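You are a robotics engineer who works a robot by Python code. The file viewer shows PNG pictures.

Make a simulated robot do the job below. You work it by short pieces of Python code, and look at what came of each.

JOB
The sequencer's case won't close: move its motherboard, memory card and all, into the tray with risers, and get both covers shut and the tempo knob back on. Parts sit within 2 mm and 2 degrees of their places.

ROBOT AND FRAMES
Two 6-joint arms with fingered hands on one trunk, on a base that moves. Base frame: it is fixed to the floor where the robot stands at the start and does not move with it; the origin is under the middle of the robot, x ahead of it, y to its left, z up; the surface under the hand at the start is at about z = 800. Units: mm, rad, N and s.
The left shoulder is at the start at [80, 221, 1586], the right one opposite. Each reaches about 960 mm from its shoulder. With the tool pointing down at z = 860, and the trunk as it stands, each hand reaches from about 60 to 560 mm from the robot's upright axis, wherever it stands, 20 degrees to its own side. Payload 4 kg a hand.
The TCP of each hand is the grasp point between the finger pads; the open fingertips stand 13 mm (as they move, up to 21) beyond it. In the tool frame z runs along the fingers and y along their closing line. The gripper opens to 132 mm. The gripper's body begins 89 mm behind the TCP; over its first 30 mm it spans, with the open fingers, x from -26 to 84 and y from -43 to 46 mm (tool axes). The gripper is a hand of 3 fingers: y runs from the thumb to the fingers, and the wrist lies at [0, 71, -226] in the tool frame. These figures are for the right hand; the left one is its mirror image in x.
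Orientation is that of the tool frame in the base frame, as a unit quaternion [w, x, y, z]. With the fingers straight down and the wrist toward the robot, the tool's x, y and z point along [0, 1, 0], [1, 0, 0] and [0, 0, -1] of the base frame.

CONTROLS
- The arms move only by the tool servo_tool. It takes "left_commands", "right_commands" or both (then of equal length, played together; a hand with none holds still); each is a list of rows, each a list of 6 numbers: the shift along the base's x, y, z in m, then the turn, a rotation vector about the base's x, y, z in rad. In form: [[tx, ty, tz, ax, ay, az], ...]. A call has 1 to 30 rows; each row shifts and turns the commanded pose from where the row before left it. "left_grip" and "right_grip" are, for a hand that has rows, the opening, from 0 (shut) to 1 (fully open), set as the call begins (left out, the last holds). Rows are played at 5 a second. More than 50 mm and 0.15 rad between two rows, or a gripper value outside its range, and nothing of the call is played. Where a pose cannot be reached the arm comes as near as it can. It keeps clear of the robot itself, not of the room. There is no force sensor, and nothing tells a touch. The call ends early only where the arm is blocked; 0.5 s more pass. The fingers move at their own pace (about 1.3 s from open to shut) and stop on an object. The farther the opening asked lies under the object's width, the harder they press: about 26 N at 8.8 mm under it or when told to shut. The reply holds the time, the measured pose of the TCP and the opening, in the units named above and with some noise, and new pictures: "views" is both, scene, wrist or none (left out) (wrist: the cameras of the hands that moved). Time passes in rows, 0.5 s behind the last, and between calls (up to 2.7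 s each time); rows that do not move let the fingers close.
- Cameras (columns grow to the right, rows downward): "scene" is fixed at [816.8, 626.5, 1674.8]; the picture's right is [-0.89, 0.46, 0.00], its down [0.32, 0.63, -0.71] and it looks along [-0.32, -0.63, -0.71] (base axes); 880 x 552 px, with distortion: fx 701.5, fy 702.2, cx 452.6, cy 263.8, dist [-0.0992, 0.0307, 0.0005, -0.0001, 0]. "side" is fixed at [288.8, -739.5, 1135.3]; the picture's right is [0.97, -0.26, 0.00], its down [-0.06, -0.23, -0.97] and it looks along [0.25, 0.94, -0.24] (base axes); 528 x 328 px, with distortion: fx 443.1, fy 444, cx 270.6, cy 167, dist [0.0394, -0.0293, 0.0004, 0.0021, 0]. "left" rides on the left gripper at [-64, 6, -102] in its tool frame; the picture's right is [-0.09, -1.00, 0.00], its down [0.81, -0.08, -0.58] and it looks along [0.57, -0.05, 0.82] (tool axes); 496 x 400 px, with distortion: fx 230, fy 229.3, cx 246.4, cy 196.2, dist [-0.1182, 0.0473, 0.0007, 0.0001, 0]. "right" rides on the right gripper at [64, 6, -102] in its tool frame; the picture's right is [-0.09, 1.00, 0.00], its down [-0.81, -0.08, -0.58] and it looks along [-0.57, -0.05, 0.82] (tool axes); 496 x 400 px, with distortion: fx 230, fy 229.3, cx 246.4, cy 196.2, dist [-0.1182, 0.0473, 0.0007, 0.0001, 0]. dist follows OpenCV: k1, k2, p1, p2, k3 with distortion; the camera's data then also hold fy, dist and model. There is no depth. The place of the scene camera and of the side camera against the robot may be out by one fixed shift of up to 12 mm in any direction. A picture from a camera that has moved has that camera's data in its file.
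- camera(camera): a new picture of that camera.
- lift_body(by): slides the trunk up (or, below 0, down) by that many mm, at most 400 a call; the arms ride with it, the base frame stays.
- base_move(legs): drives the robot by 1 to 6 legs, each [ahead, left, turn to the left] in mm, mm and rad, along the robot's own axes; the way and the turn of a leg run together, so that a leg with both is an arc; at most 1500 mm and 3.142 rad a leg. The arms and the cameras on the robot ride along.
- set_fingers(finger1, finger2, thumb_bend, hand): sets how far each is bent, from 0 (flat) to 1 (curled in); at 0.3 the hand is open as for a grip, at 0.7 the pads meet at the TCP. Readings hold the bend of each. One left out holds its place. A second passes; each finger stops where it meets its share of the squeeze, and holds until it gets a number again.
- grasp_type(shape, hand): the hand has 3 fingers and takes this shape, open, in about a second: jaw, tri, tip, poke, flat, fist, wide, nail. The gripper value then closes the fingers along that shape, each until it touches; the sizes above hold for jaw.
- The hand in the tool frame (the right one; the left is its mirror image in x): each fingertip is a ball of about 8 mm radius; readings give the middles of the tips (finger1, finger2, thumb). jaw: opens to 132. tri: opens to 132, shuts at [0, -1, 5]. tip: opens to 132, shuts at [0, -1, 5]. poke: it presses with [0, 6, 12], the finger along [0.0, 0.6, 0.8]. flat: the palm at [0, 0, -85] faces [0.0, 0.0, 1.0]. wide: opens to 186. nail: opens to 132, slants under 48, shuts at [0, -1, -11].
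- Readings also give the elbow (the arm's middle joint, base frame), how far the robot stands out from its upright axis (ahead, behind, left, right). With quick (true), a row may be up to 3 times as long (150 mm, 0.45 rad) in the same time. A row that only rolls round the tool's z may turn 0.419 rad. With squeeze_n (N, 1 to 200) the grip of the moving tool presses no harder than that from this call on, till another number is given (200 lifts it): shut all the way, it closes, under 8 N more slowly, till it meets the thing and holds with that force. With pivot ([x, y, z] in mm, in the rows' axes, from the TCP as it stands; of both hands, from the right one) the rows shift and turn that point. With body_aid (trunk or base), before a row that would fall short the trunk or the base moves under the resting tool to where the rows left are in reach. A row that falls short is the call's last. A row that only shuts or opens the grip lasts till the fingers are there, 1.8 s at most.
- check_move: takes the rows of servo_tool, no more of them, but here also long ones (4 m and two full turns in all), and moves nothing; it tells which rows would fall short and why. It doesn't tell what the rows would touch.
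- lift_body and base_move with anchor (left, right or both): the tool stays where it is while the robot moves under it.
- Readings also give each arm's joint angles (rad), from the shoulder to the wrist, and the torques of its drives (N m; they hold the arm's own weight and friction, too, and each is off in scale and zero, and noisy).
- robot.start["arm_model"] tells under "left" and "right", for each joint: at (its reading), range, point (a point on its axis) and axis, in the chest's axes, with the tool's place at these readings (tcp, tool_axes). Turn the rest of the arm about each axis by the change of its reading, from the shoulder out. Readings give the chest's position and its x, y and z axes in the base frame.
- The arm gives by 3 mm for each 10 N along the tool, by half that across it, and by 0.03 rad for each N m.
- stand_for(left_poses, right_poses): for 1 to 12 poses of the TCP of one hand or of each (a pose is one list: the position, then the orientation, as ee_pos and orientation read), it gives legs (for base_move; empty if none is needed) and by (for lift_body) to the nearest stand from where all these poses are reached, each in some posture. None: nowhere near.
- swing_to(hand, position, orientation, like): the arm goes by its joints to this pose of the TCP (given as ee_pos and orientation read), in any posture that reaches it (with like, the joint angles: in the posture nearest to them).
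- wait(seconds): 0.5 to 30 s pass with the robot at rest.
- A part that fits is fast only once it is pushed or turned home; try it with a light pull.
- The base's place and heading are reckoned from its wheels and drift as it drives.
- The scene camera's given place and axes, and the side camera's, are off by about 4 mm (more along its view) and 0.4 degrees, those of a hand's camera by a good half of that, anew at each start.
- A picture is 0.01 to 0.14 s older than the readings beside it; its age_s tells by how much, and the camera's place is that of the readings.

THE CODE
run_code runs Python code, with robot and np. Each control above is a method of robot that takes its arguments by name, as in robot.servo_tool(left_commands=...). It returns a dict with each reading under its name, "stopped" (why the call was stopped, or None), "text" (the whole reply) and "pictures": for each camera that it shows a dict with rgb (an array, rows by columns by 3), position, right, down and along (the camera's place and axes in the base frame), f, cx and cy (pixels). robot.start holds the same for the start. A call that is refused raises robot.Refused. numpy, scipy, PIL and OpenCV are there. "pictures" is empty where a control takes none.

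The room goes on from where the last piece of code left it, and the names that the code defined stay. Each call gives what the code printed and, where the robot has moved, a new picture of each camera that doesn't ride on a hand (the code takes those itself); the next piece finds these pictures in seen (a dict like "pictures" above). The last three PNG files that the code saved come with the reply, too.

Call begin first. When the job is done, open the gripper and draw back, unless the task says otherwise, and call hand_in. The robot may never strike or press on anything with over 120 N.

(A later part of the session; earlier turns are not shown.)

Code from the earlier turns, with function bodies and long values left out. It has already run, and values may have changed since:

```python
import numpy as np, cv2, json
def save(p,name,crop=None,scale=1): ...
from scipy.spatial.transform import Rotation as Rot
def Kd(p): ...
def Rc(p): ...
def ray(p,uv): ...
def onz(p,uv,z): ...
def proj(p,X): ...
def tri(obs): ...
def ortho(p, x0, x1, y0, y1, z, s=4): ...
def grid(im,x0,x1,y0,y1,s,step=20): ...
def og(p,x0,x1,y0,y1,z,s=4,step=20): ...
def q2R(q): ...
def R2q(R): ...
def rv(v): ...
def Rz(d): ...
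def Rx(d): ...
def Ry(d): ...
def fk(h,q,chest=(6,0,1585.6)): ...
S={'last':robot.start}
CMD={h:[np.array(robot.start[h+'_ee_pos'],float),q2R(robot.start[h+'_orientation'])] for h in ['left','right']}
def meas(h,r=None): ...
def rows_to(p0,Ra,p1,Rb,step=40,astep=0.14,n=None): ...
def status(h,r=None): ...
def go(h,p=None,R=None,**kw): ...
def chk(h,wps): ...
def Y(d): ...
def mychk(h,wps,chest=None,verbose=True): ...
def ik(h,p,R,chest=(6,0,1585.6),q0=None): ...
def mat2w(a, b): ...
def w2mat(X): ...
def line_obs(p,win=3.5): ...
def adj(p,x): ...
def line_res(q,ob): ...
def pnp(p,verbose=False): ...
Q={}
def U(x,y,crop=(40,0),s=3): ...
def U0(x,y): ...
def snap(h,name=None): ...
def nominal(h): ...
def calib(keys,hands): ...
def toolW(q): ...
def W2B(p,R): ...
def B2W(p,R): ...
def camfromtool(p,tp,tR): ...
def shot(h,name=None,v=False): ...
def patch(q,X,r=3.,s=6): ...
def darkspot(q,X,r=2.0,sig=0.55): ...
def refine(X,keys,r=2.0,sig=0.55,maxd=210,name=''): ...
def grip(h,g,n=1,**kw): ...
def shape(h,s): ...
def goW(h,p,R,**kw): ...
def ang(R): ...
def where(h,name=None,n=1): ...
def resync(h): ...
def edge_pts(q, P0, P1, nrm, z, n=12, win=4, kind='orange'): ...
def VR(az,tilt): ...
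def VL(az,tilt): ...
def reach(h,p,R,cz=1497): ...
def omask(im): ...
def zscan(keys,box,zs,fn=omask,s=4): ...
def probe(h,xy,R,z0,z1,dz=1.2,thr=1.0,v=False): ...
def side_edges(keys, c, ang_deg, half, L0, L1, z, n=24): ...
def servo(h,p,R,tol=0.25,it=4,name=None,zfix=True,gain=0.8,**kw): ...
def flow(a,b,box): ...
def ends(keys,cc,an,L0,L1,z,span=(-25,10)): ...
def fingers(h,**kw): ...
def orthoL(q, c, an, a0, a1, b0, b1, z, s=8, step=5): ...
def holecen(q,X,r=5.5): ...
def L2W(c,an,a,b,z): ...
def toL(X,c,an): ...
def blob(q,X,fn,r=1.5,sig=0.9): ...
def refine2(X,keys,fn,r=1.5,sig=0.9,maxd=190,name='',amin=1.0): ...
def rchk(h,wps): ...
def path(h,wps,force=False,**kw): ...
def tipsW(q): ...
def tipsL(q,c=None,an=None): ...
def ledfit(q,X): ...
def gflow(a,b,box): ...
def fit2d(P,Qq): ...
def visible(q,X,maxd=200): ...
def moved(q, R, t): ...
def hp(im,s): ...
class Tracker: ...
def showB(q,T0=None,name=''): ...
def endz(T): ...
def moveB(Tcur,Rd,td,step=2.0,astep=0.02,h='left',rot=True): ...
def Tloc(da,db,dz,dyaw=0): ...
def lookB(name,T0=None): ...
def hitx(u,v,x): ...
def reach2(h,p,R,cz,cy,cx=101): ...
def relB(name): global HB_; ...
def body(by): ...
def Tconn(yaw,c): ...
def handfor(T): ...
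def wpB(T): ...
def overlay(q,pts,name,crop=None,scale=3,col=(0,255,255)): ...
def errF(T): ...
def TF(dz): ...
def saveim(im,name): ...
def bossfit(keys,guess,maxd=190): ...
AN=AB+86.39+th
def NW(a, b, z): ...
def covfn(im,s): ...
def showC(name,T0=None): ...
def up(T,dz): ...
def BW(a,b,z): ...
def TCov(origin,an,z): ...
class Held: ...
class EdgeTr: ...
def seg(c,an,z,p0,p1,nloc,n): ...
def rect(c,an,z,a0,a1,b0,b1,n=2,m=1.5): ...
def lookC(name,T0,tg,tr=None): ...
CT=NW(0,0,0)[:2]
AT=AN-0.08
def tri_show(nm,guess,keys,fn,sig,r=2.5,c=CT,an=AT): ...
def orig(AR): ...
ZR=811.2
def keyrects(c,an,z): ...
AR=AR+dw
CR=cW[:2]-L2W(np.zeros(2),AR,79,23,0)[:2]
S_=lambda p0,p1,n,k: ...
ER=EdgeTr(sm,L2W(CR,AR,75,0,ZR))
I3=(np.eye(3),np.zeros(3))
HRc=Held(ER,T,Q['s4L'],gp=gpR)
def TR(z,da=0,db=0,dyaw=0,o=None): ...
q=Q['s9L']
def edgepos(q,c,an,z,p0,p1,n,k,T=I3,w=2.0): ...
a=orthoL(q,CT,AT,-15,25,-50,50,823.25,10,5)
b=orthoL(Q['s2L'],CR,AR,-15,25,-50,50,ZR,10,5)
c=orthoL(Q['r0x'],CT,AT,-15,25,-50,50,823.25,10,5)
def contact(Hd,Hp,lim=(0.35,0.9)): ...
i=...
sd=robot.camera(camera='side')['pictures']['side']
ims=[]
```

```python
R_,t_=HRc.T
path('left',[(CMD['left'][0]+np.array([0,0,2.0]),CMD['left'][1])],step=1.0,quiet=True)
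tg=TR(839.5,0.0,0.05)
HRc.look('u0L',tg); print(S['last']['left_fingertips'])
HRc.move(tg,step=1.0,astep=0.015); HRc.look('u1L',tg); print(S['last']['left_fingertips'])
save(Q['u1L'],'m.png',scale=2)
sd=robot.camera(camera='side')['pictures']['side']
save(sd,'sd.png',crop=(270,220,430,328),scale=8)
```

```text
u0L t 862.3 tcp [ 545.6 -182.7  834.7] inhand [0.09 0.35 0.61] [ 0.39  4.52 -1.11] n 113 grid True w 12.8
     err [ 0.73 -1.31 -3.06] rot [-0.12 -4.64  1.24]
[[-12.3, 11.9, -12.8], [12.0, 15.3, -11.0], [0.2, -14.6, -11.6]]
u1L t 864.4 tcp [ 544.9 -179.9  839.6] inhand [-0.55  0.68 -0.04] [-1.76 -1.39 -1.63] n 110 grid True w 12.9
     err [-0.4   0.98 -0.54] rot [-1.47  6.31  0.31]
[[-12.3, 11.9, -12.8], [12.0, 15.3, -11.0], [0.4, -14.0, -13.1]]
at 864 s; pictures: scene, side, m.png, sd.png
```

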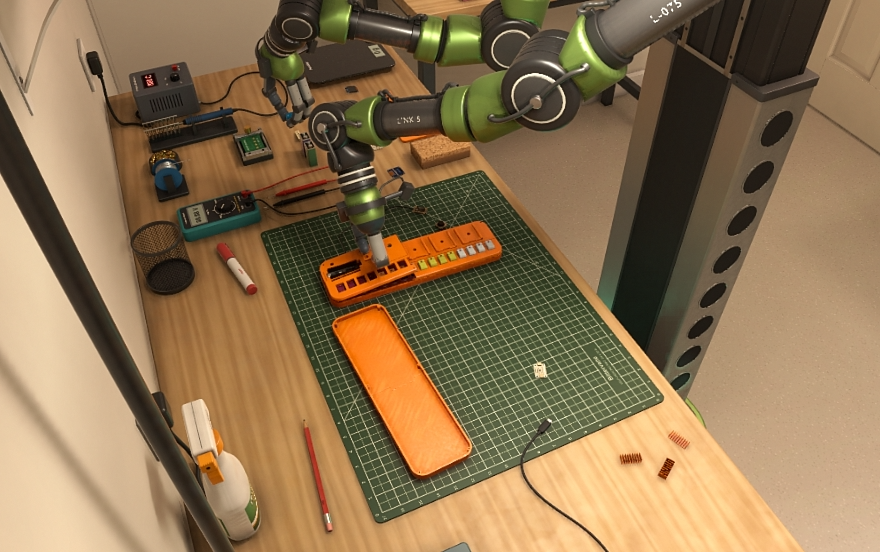

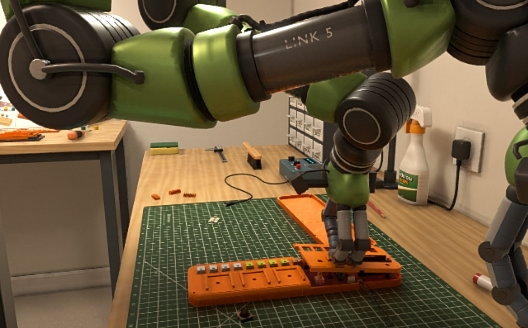

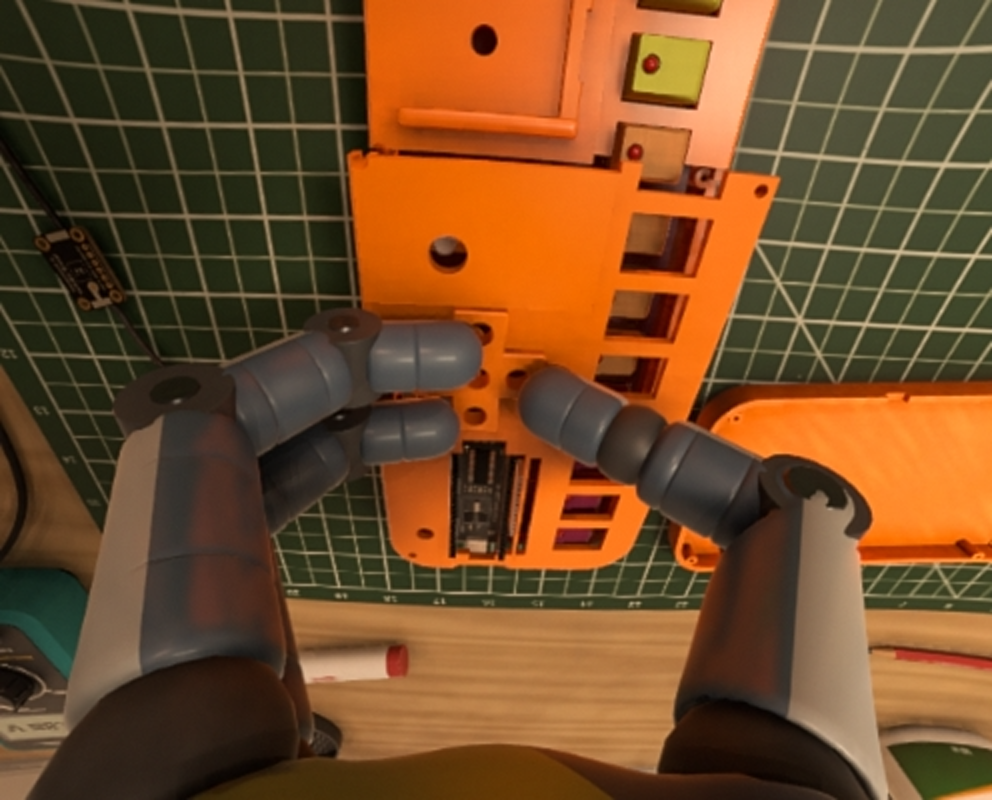

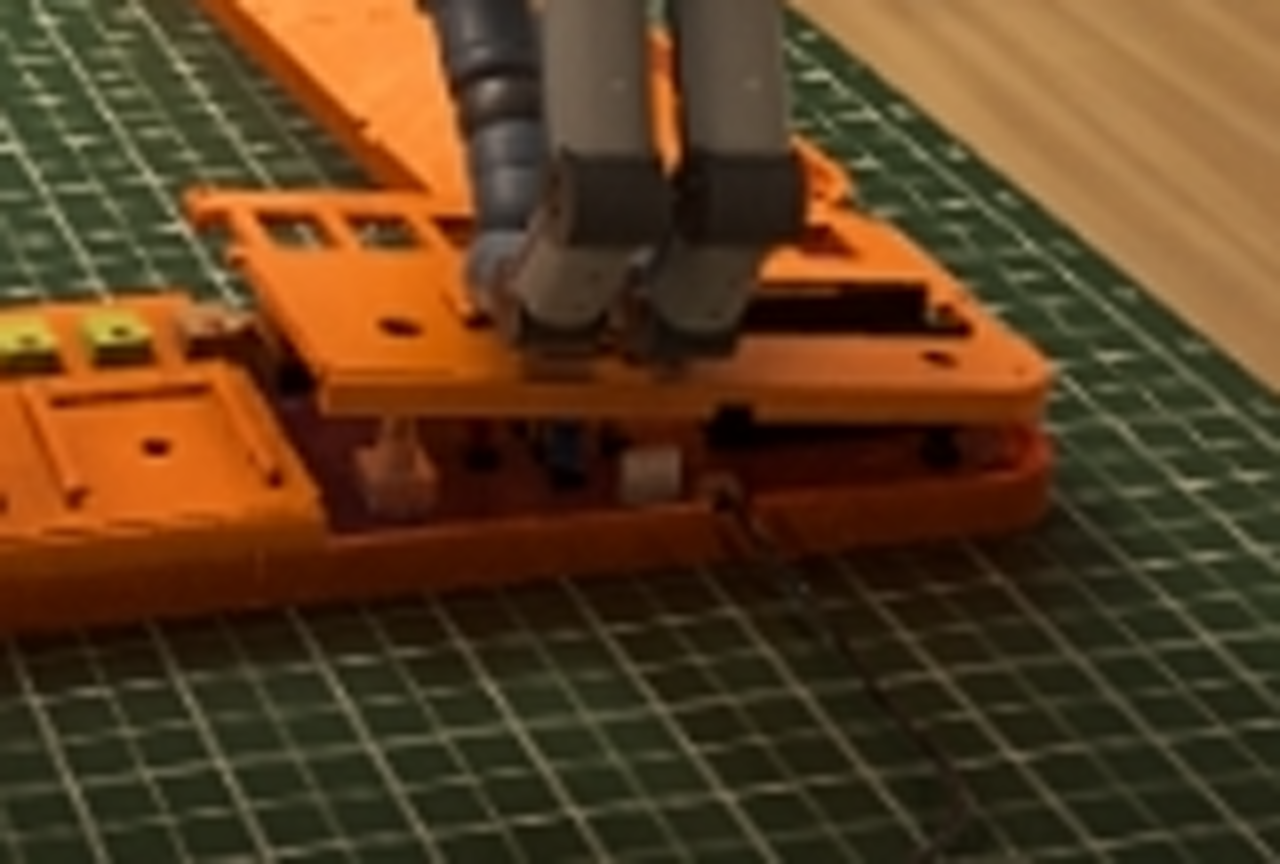

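```python
def TRp(z,pitch,da=0,db=0):
    R0_,t0_=TR(z,da,db); c=R0_@ER.c+t0_
    dR=rv(np.radians(pitch)*(Rz(AT)@np.array([0,1.,0]))); R=dR@R0_
    return R,c-R@ER.c
def feat(T):
    o=[]
    for a,b in [(10.3,-20),(30,-25),(90.8,-12),(142.7,-12)]:
        P=T[0]@L2W(CR,AR,a,b,ZR)+T[1]; l=toL(P,CT,AT); o.append([round(l[0]-a,2),round(l[1]-b,2),round(P[2],1)])
    print('     seam/shaft/win0/win1 (da,db,z):',np.array(o).tolist())
feat(HRc.T)
for i,(z,pt) in enumerate([(838.6,4.0),(837.0,2.5)]):
    tg=TRp(z,pt,-0.15,0.05); HRc.move(tg,step=1.0,astep=0.012,g=0.9,gr=0.9); HRc.look('v%dL'%i,tg); feat(HRc.T)
    if np.abs(HRc.w).max()>1.5: break
save(Q['v%dL'%i],'m.png',scale=2)
sd=robot.camera(camera='side')['pictures']['side']
save(sd,'sd.png',crop=(270,220,430,328),scale=8)
```

```text
seam/shaft/win0/win1 (da,db,z): [[0.06, 0.78, 846.6], [-0.02, 0.86, 844.6], [-0.47, 1.06, 837.6], [-0.77, 1.25, 832.0]]
v0L t 866.2 tcp [ 544.7 -180.5  837.9] inhand [-0.55  0.72 -0.06] [-1.71 -1.71 -1.64] n 105 grid True w 12.9
     err [-0.42  0.17 -0.64] rot [-0.4   0.52 -0.03]
     seam/shaft/win0/win1 (da,db,z): [[-0.39, 0.26, 843.2], [-0.46, 0.24, 841.7], [-0.64, 0.17, 836.8], [-0.79, 0.11, 832.8]]
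v1L t 867.7 tcp [ 545.2 -180.9  836.3] inhand [-0.54  0.71 -0.07] [-1.69 -1.78 -1.65] n 109 grid True w 12.9
     err [ 0.16 -0.2  -0.14] rot [0.08 0.33 0.  ]
     seam/shaft/win0/win1 (da,db,z): [[0.1, -0.14, 840.0], [0.07, -0.14, 839.1], [-0.0, -0.14, 836.1], [-0.06, -0.13, 833.5]]
at 868 s; pictures: scene, side, m.png, sd.png
```

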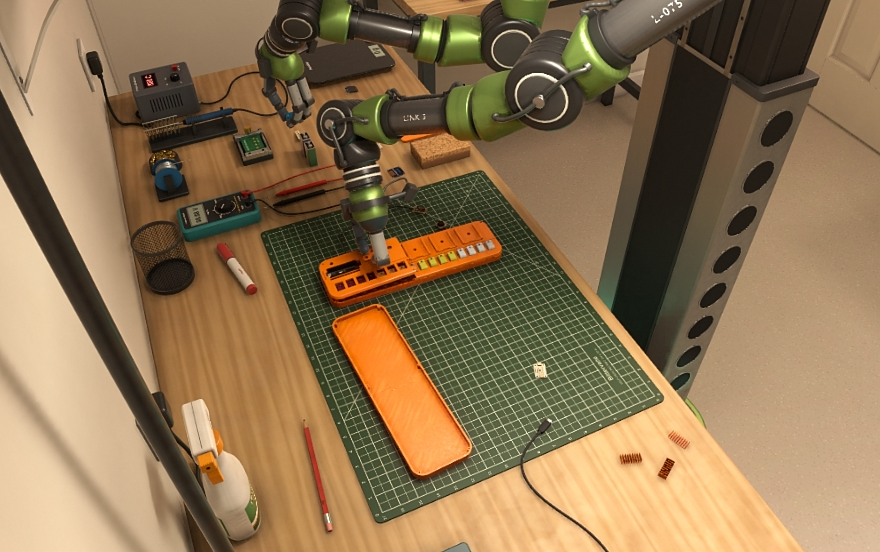

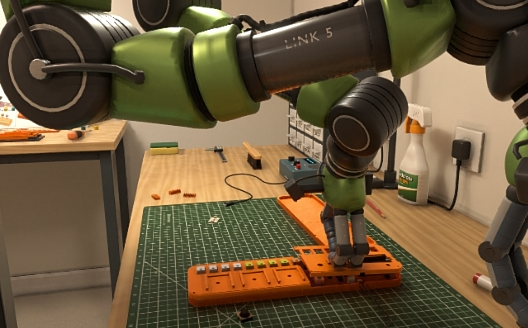

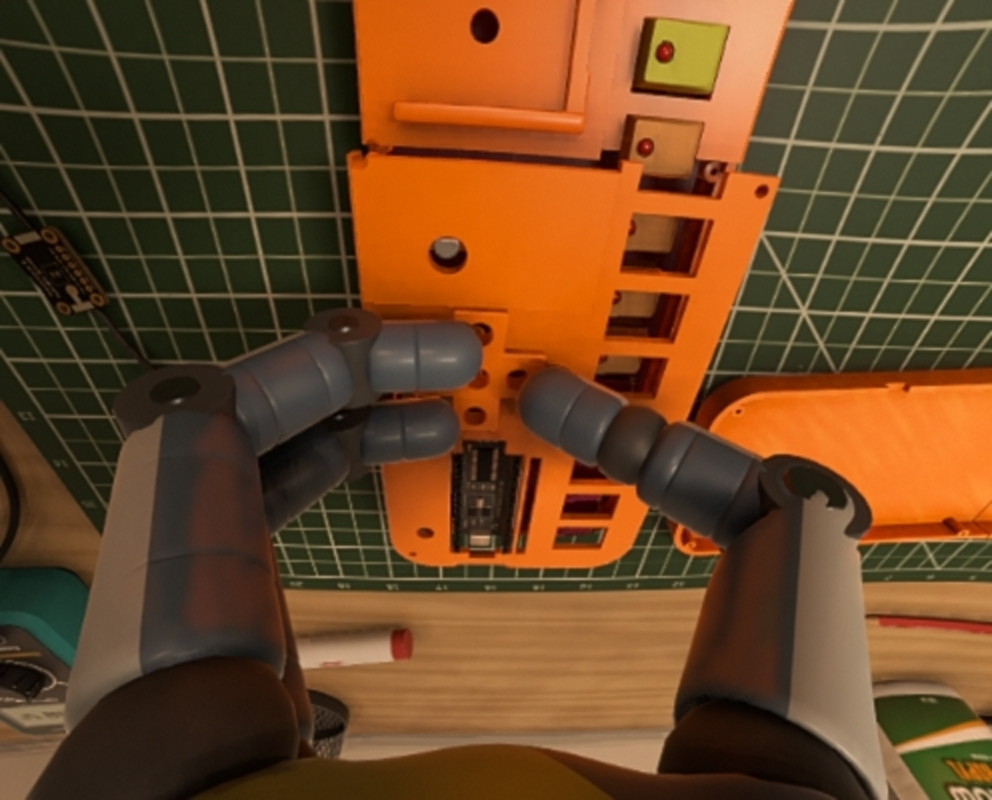

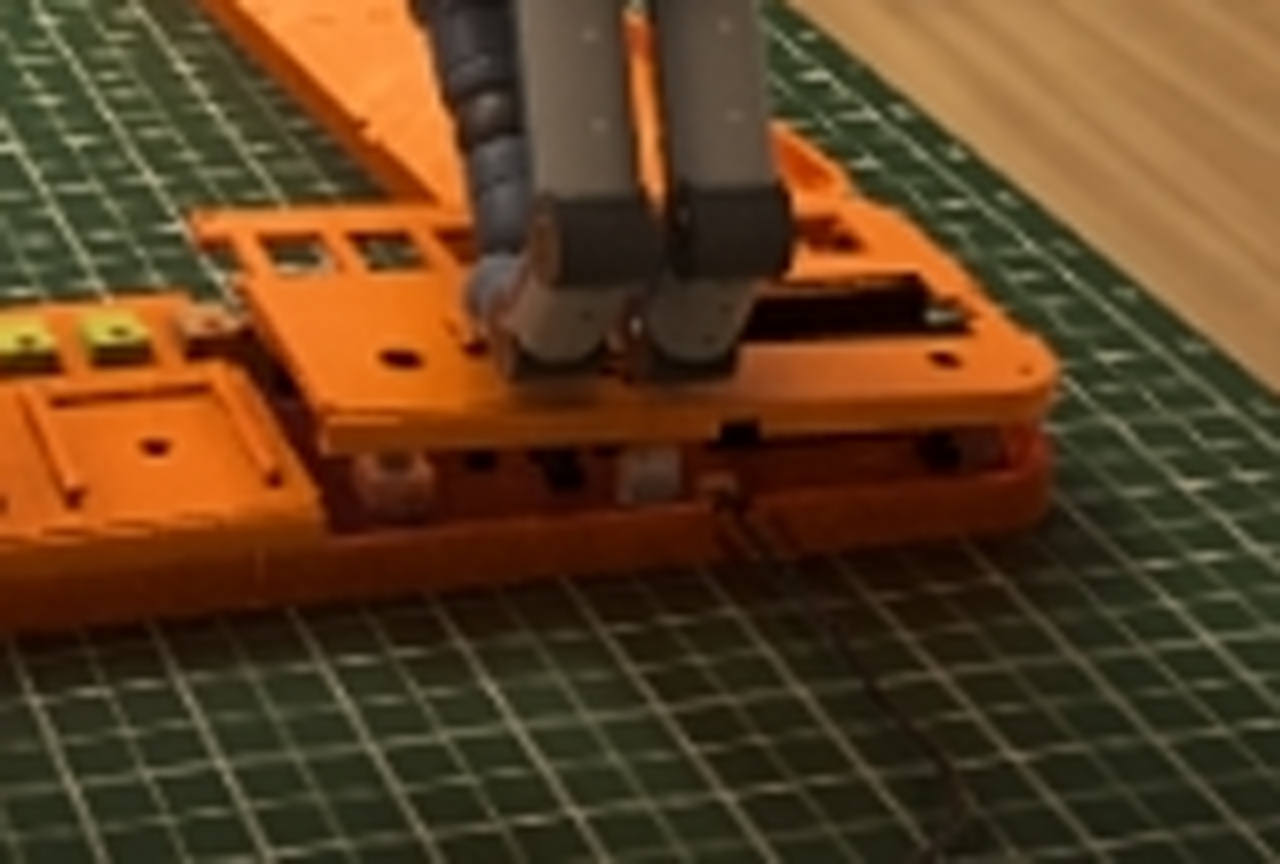

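```python
for i,(z,pt,da) in enumerate([(834.8,1.3,-0.05),(832.6,0.2,0.0),(830.5,0,0.1),(828.6,0,0.15)]):
    Hp=HRc.H
    tg=TRp(z,pt,da,0.05); HRc.move(tg,step=1.0,astep=0.012,g=0.6,gr=0.8); HRc.look('w%dL'%i,tg); feat(HRc.T)
    if contact(HRc,Hp) or HRc.e[2]>1.2: print('contact?'); break
save(Q['w%dL'%i],'m.png',scale=2)
sd=robot.camera(camera='side')['pictures']['side']
save(sd,'sd.png',crop=(270,220,430,328),scale=8)
```

```text
w0L t 869.1 tcp [ 545.4 -181.   834.1] inhand [-0.48  0.69 -0.03] [-1.84 -1.72 -1.67] n 111 grid True w 12.9
     err [ 0.23 -0.22  0.11] rot [-0.06  0.07  0.07]
     seam/shaft/win0/win1 (da,db,z): [[0.24, -0.24, 836.5], [0.24, -0.21, 836.0], [0.21, -0.14, 834.5], [0.19, -0.07, 833.3]]
w1L t 870.5 tcp [ 544.6 -181.1  832.1] inhand [-0.43  0.68 -0.08] [-1.9  -1.76 -1.67] n 111 grid True w 12.9
     err [-0.57 -0.33  0.56] rot [0.1  0.35 0.06]
     seam/shaft/win0/win1 (da,db,z): [[-0.52, -0.39, 833.8], [-0.52, -0.37, 833.6], [-0.53, -0.31, 833.0], [-0.54, -0.25, 832.5]]
w2L t 871.6 tcp [ 544.7 -180.9  829. ] inhand [-0.32  0.74  0.02] [-1.78 -1.8  -1.69] n 105 grid True w 12.9
     err [-0.45 -0.18 -0.44] rot [0.04 0.19 0.09]
     seam/shaft/win0/win1 (da,db,z): [[-0.3, -0.26, 830.3], [-0.29, -0.23, 830.2], [-0.31, -0.13, 830.0], [-0.32, -0.05, 829.8]]
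w3L t 872.6 tcp [ 545.1 -180.1  827.8] inhand [-0.3   0.88  0.23] [-1.38 -1.86 -1.79] n 110 grid True w 12.9
     err [-0.12  0.47  0.18] rot [0.45 0.23 0.21]
     seam/shaft/win0/win1 (da,db,z): [[0.07, 0.27, 828.9], [0.09, 0.34, 828.8], [0.04, 0.57, 828.6], [0.04, 0.76, 828.4]]
at 873 s; pictures: scene, side, m.png, sd.png
```

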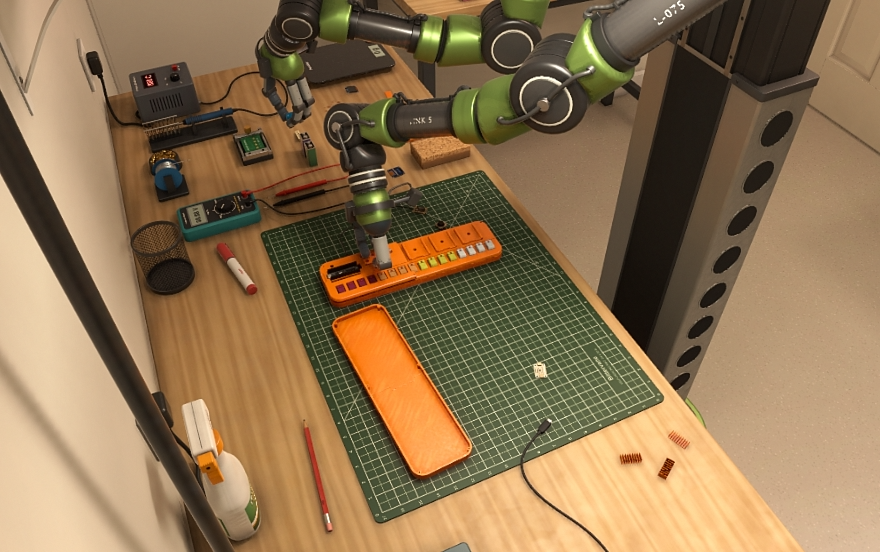

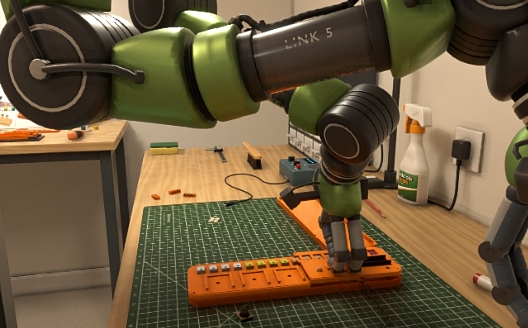

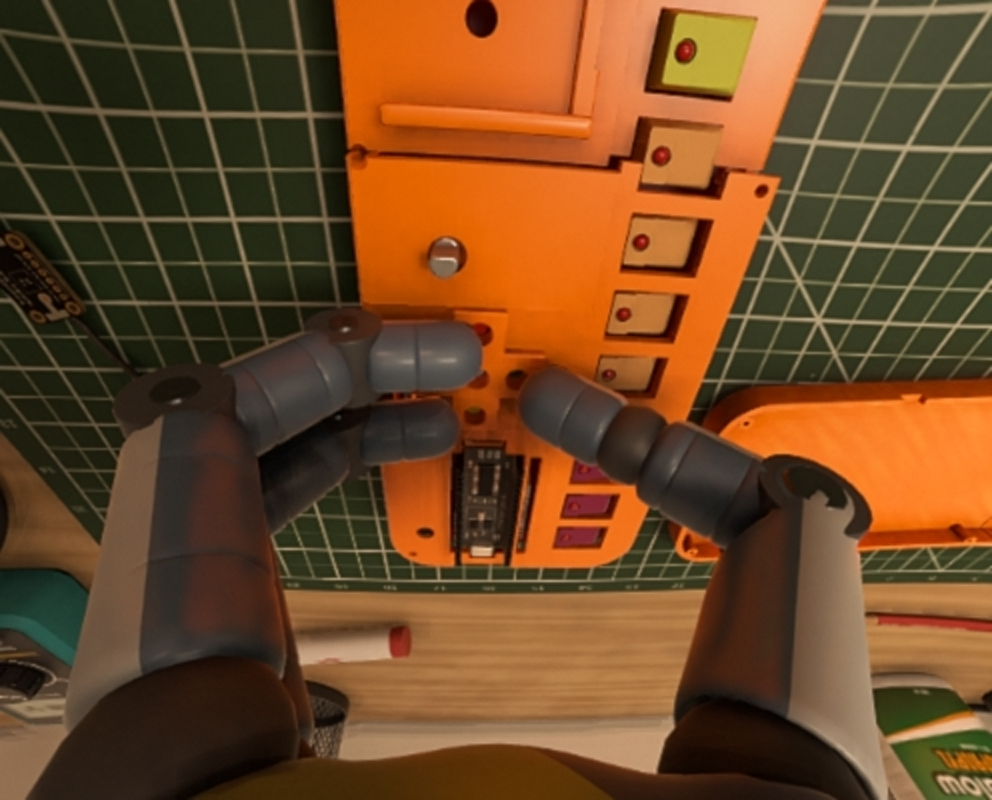

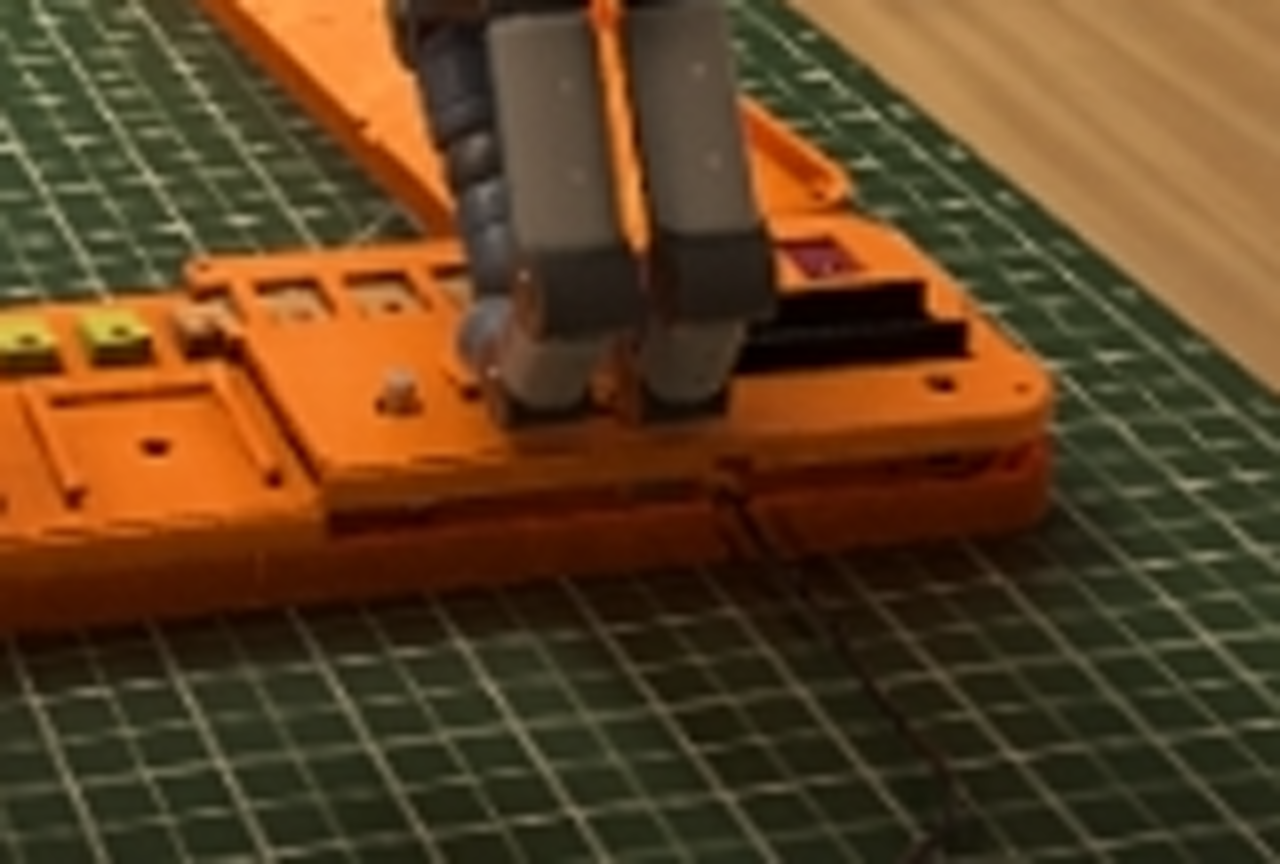

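```python
for i,(z,pt,da) in enumerate([(828.0,0,0.15),(826.4,0,0.15),(824.9,0,0.15)]):
    Hp=HRc.H
    tg=TRp(z,pt,da,0.0); HRc.move(tg,step=1.0,astep=0.012,g=0.6,gr=0.6); HRc.look('x%dL'%i,tg); feat(HRc.T)
    if contact(HRc,Hp,(0.45,1.0)) or HRc.e[2]>1.2: print('contact?'); break
save(Q['x%dL'%i],'m.png',scale=2)
sd=robot.camera(camera='side')['pictures']['side']
save(sd,'sd.png',crop=(270,220,430,328),scale=8)
```

```text
x0L t 873.3 tcp [ 545.2 -180.5  826.7] inhand [-0.29  0.77 -0.02] [-1.8  -1.89 -1.84] n 111 grid True w 12.9
     err [ 0.08  0.13 -0.1 ] rot [-0.13 -0.09 -0.24]
     seam/shaft/win0/win1 (da,db,z): [[0.13, 0.41, 827.8], [0.11, 0.33, 827.9], [0.17, 0.07, 828.0], [0.17, -0.14, 828.0]]
x1L t 874.3 tcp [ 545.4 -181.4  825.8] inhand [-0.29  0.72 -0.07] [-1.91 -1.8  -1.83] n 109 grid True w 12.9
     err [ 0.29 -0.65  0.6 ] rot [-0.26 -0.18 -0.23]
     seam/shaft/win0/win1 (da,db,z): [[0.41, -0.37, 826.9], [0.39, -0.45, 827.0], [0.44, -0.69, 827.1], [0.44, -0.89, 827.3]]
x2L t 875.9 tcp [ 545.8 -180.7  823.1] inhand [-0.26  0.75  0.03] [-1.76 -1.91 -1.73] n 103 grid True w 12.9
     err [ 0.66  0.08 -0.71] rot [-0.05 -0.02  0.16]
     seam/shaft/win0/win1 (da,db,z): [[0.86, -0.06, 824.2], [0.87, -0.0, 824.2], [0.84, 0.16, 824.2], [0.84, 0.31, 824.2]]
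at 876 s; pictures: scene, side, m.png, sd.png
```

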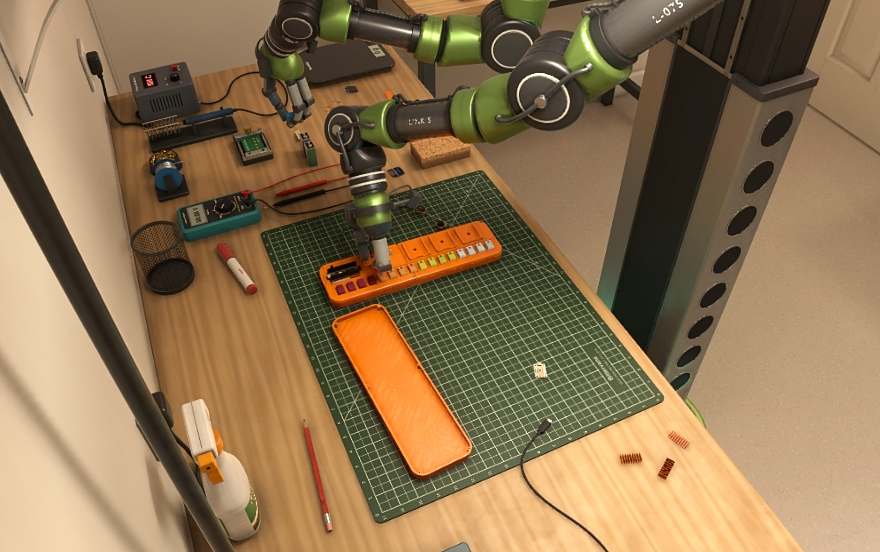

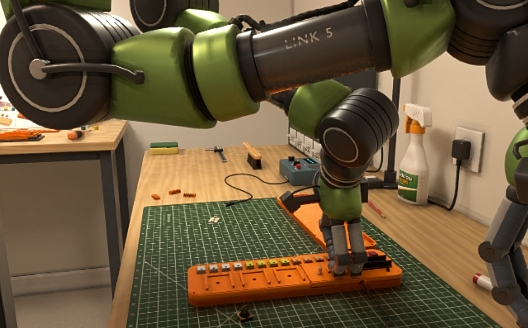

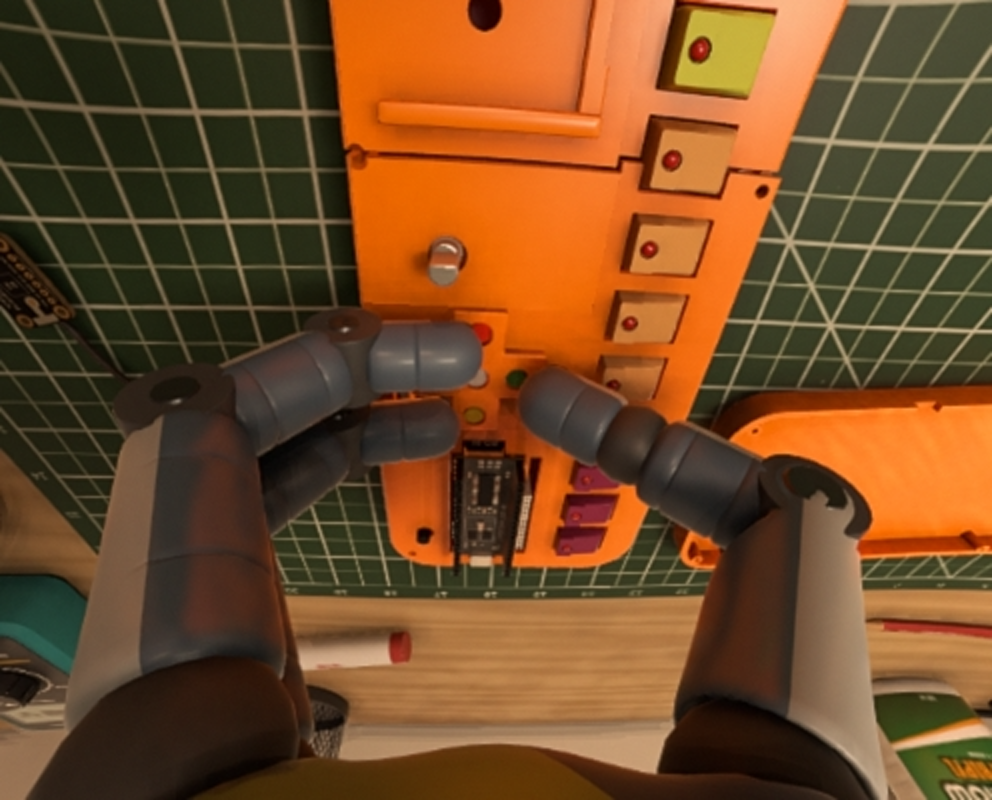

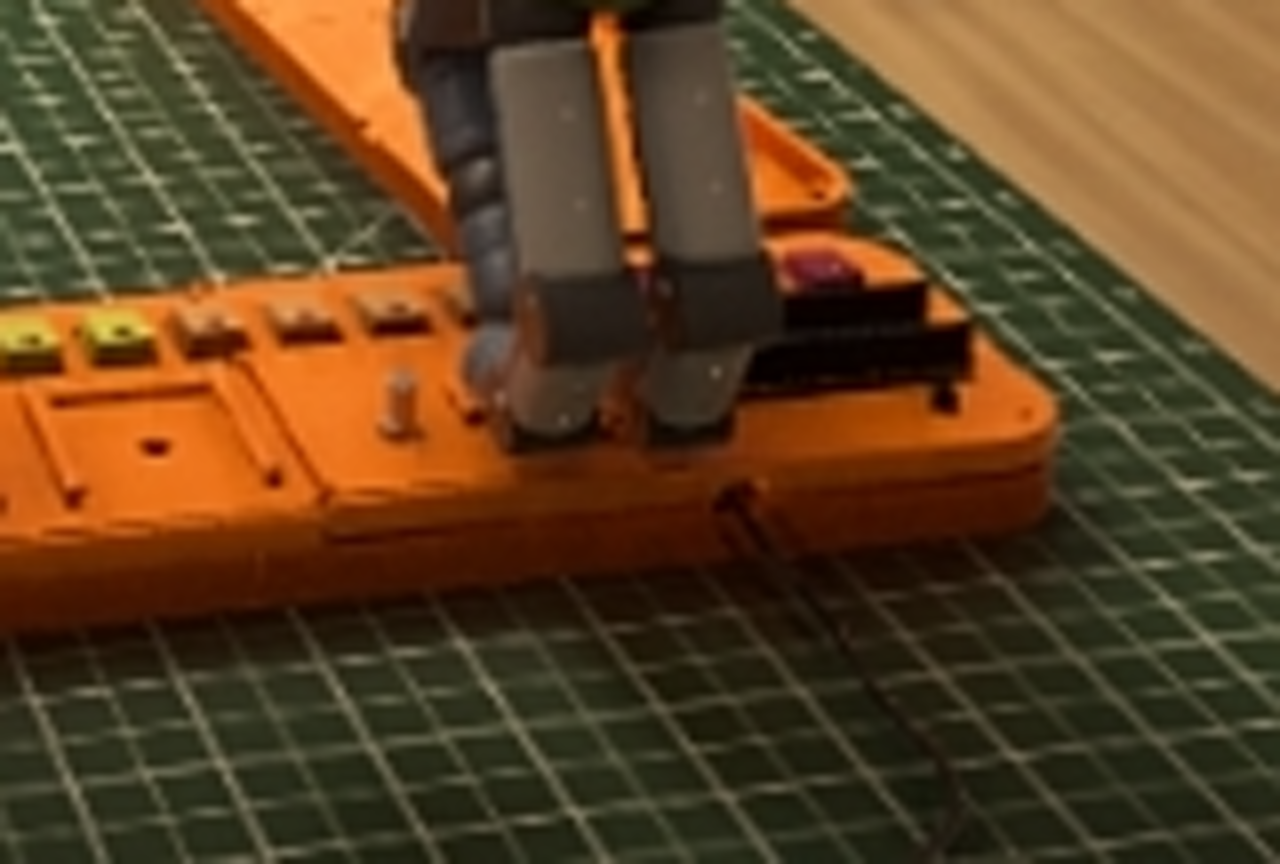

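```python
d=L2W(np.zeros(2),AT,-0.6,-0.05,0)
path('left',[(CMD['left'][0]+d,CMD['left'][1])],step=0.3,quiet=True)
tg=TR(823.2); HRc.look('y0L',tg); feat(HRc.T)
if HRc.e[0]>0.6:
    path('left',[(CMD['left'][0]+d*0.6,CMD['left'][1])],step=0.3,quiet=True)
    HRc.look('y0L',tg); feat(HRc.T)
grip('left',0.155,4)
path('left',[(CMD['left'][0]+np.array([0,0,3]),CMD['left'][1])],step=1.0,quiet=True)
T=lookC('y1L',tg,tg,ER); feat(T)
path('left',[(CMD['left'][0]+np.array([0,0,17]),CMD['left'][1])],step=4.0,quiet=True)
T=lookC('y2L',T,tg,ER); feat(T)
save(Q['y2L'],'m.png',scale=2)
sd=robot.camera(camera='side')['pictures']['side']
save(sd,'sd.png',crop=(170,220,450,328),scale=5)
```

```text
y0L t 876.9 tcp [ 545.1 -180.9  824.1] inhand [-0.08  0.7   0.01] [-1.86 -1.97 -1.78] n 102 grid True w 12.9
     err [ 0.25 -0.08  1.98] rot [-0.14  0.06  0.23]
     seam/shaft/win0/win1 (da,db,z): [[0.34, -0.32, 825.3], [0.36, -0.25, 825.3], [0.31, -0.0, 825.2], [0.31, 0.2, 825.2]]
left g 0.15 w 20.3 [[-11.5, 17.5, -11.1], [11.9, 17.9, -10.9], [-0.4, -19.0, -11.3]] [0.7, 0.7, 0.48] None
y1L tcp [ 544.9 -180.3  826.6] err [ 0.35 -0.   -0.04] rot [0.07 0.08 0.18] (100, 0.218)
     seam/shaft/win0/win1 (da,db,z): [[0.42, -0.19, 823.2], [0.43, -0.12, 823.2], [0.39, 0.07, 823.1], [0.39, 0.24, 823.0]]
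y2L tcp [ 543.5 -180.6  843.8] err [ 0.41 -0.03  0.19] rot [0.52 0.14 0.17] (90, 0.192)
     seam/shaft/win0/win1 (da,db,z): [[0.47, -0.19, 823.4], [0.49, -0.13, 823.3], [0.45, 0.05, 823.2], [0.45, 0.21, 823.1]]
at 882 s; pictures: scene, side, m.png, sd.png
```

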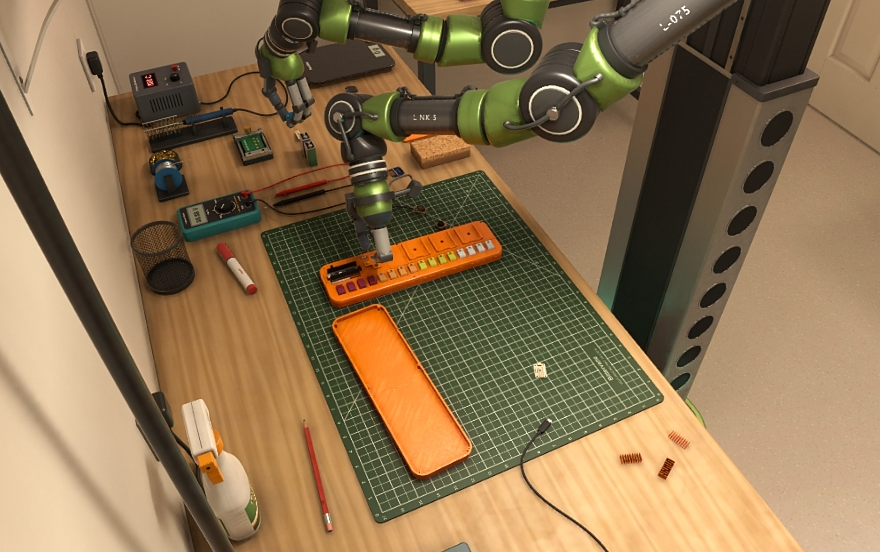

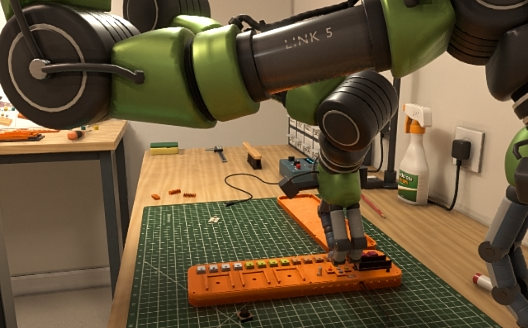

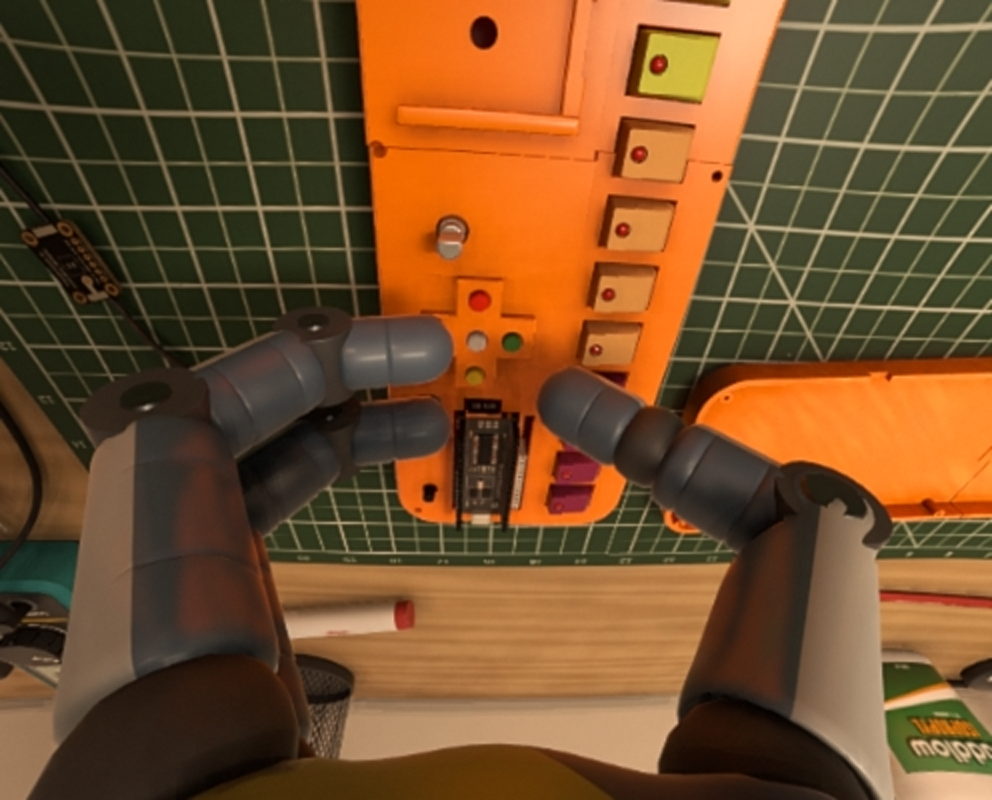

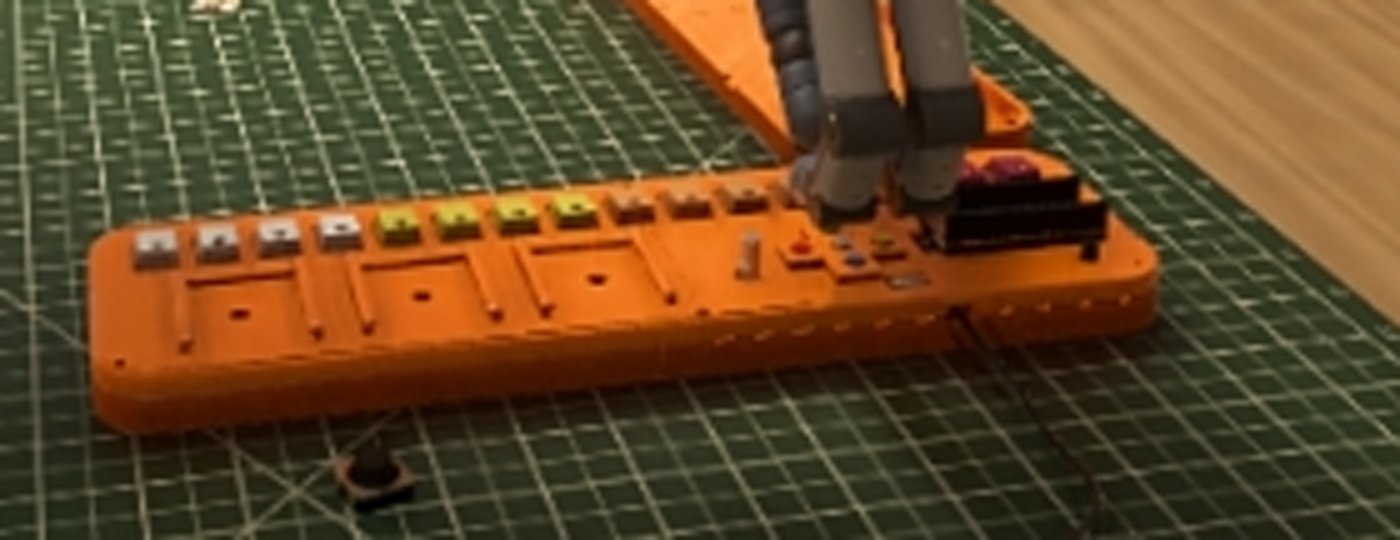

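```python
TRC=T
path('left',[(CMD['left'][0]+np.array([0,0,25]),CMD['left'][1])],step=8.0,quiet=True)
shape('left','poke')
RP=Y(AN-90)
pp=L2W(CT,AT,78,2,823.2)
def poketcp(pp,R,dz): return pp+np.array([0,0,dz])-R@np.array([0,6,12.])
q=servo('left',poketcp(pp,RP,22),RP,name='z0L',step=10,it=3)
print(S['last']['left_fingertips'],np.round([np.r_[toL(t,CT,AT),t[2]] for t in tipsW(q)],1))
save(q,'m.png',scale=2)
sd=robot.camera(camera='side')['pictures']['side']
save(sd,'sd.png',crop=(270,160,430,310),scale=6)
```

```text
left poke 0.2 [[-12.6, 14.0, -21.2], [11.8, 12.8, -21.1], [-0.2, 27.4, -11.9]] [0.74, 0.75, 0.71]
left at [ 563.31 -161.17  857.32] err [-0.42  0.18 -0.12] [-0.02  0.19  0.17] off [1.3 0.5 2.9] n 729
[[-11.6, 15.5, -22.0], [11.6, 14.0, -22.4], [0.2, 27.0, -15.2]] [[ 66.7  -7.6 879.3]
 [ 89.9  -6.2 879.7]
 [ 78.5 -19.2 872.5]]
at 888 s; pictures: scene, side, m.png, sd.png
```

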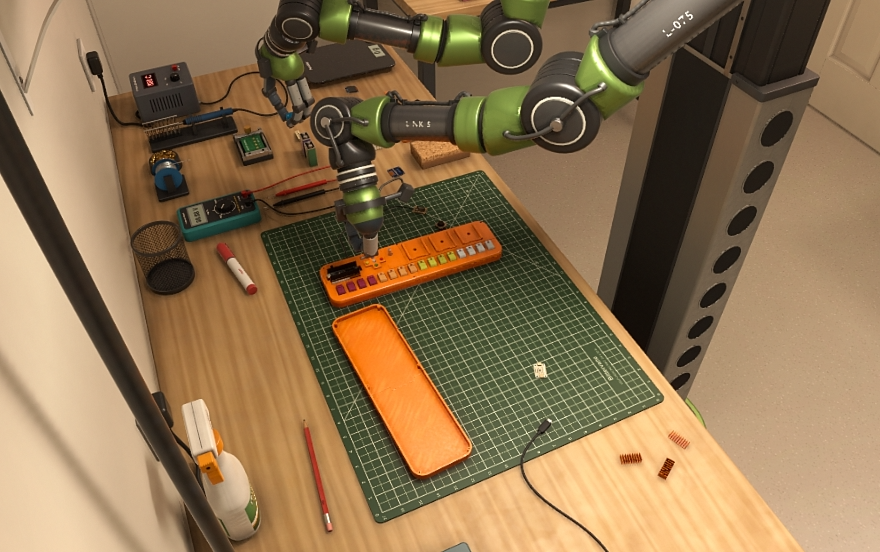

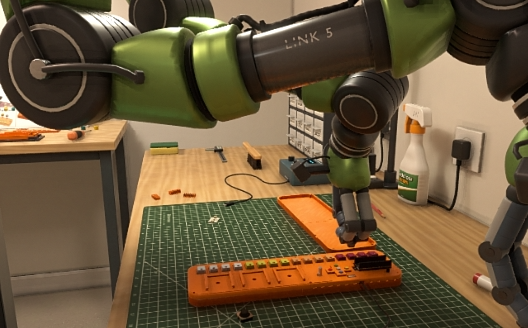

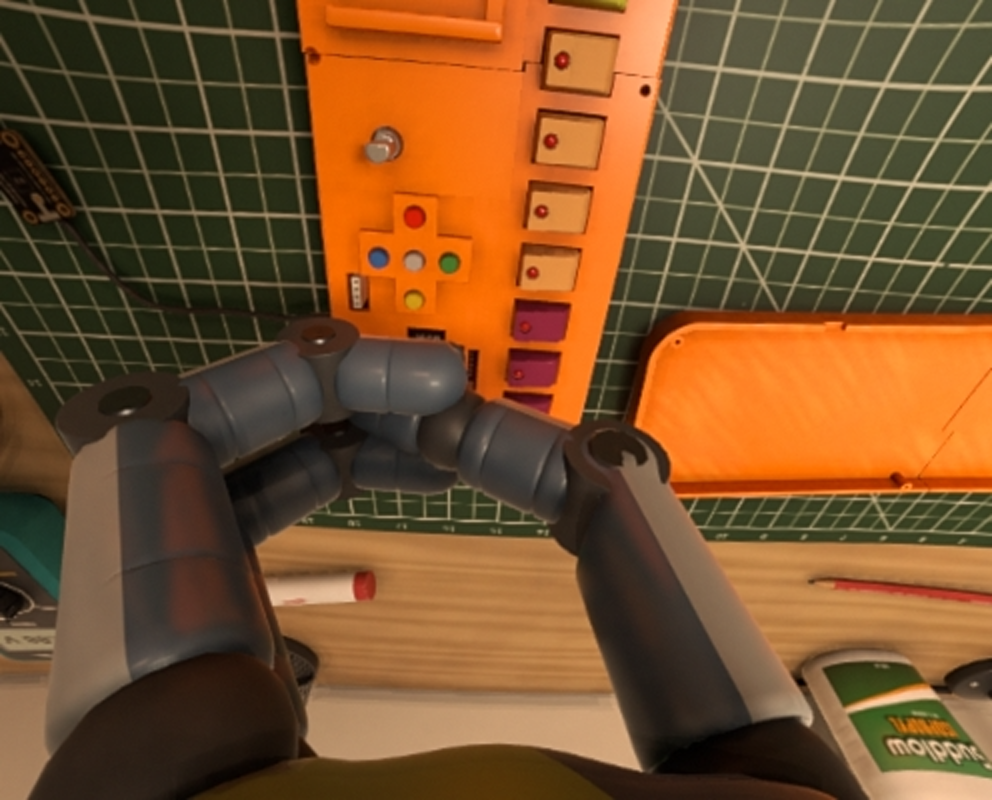

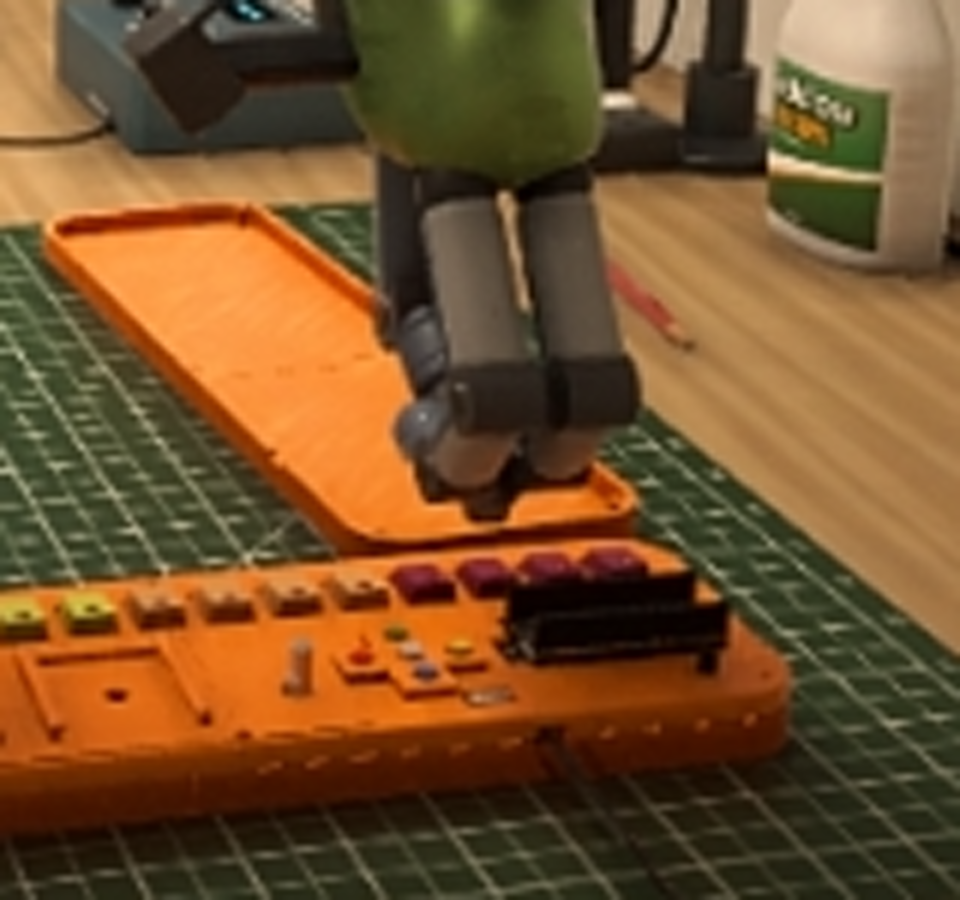

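```python
path('left',[(CMD['left'][0]+np.array([0,0,15]),CMD['left'][1])],step=8.0,quiet=True)
shape('left','jaw'); grip('left',1.0,3)
shape('left','poke')
r=robot.wait(seconds=1); S['last']=r; print(r['left_fingertips'],r['left_bend'],r['left_grip_width'])
q=shot('left','z1L'); save(q,'m.png',scale=2)
sd=robot.camera(camera='side')['pictures']['side']
save(sd,'sd.png',crop=(270,160,430,310),scale=6)
```

```text
left jaw 129.8 [[-11.4, 71.7, 6.3], [12.4, 72.6, 6.3], [0.3, -69.4, 6.1]] [0.31, 0.31, 0.31]
left g 1.00 w 132.0 [[-11.8, 74.0, 5.0], [11.7, 73.7, 5.4], [0.1, -74.5, 3.7]] [0.29, 0.3, 0.28] None
left poke 0.0 [[-11.4, 13.4, -20.8], [12.2, 12.5, -20.9], [0.5, 25.1, -11.3]] [0.75, 0.75, 0.72]
[[-11.4, 13.4, -20.8], [12.2, 12.5, -20.9], [-0.1, 26.2, -12.7]] [0.75, 0.75, 0.74] 0.0
at 894 s; pictures: scene, side, m.png, sd.png
```

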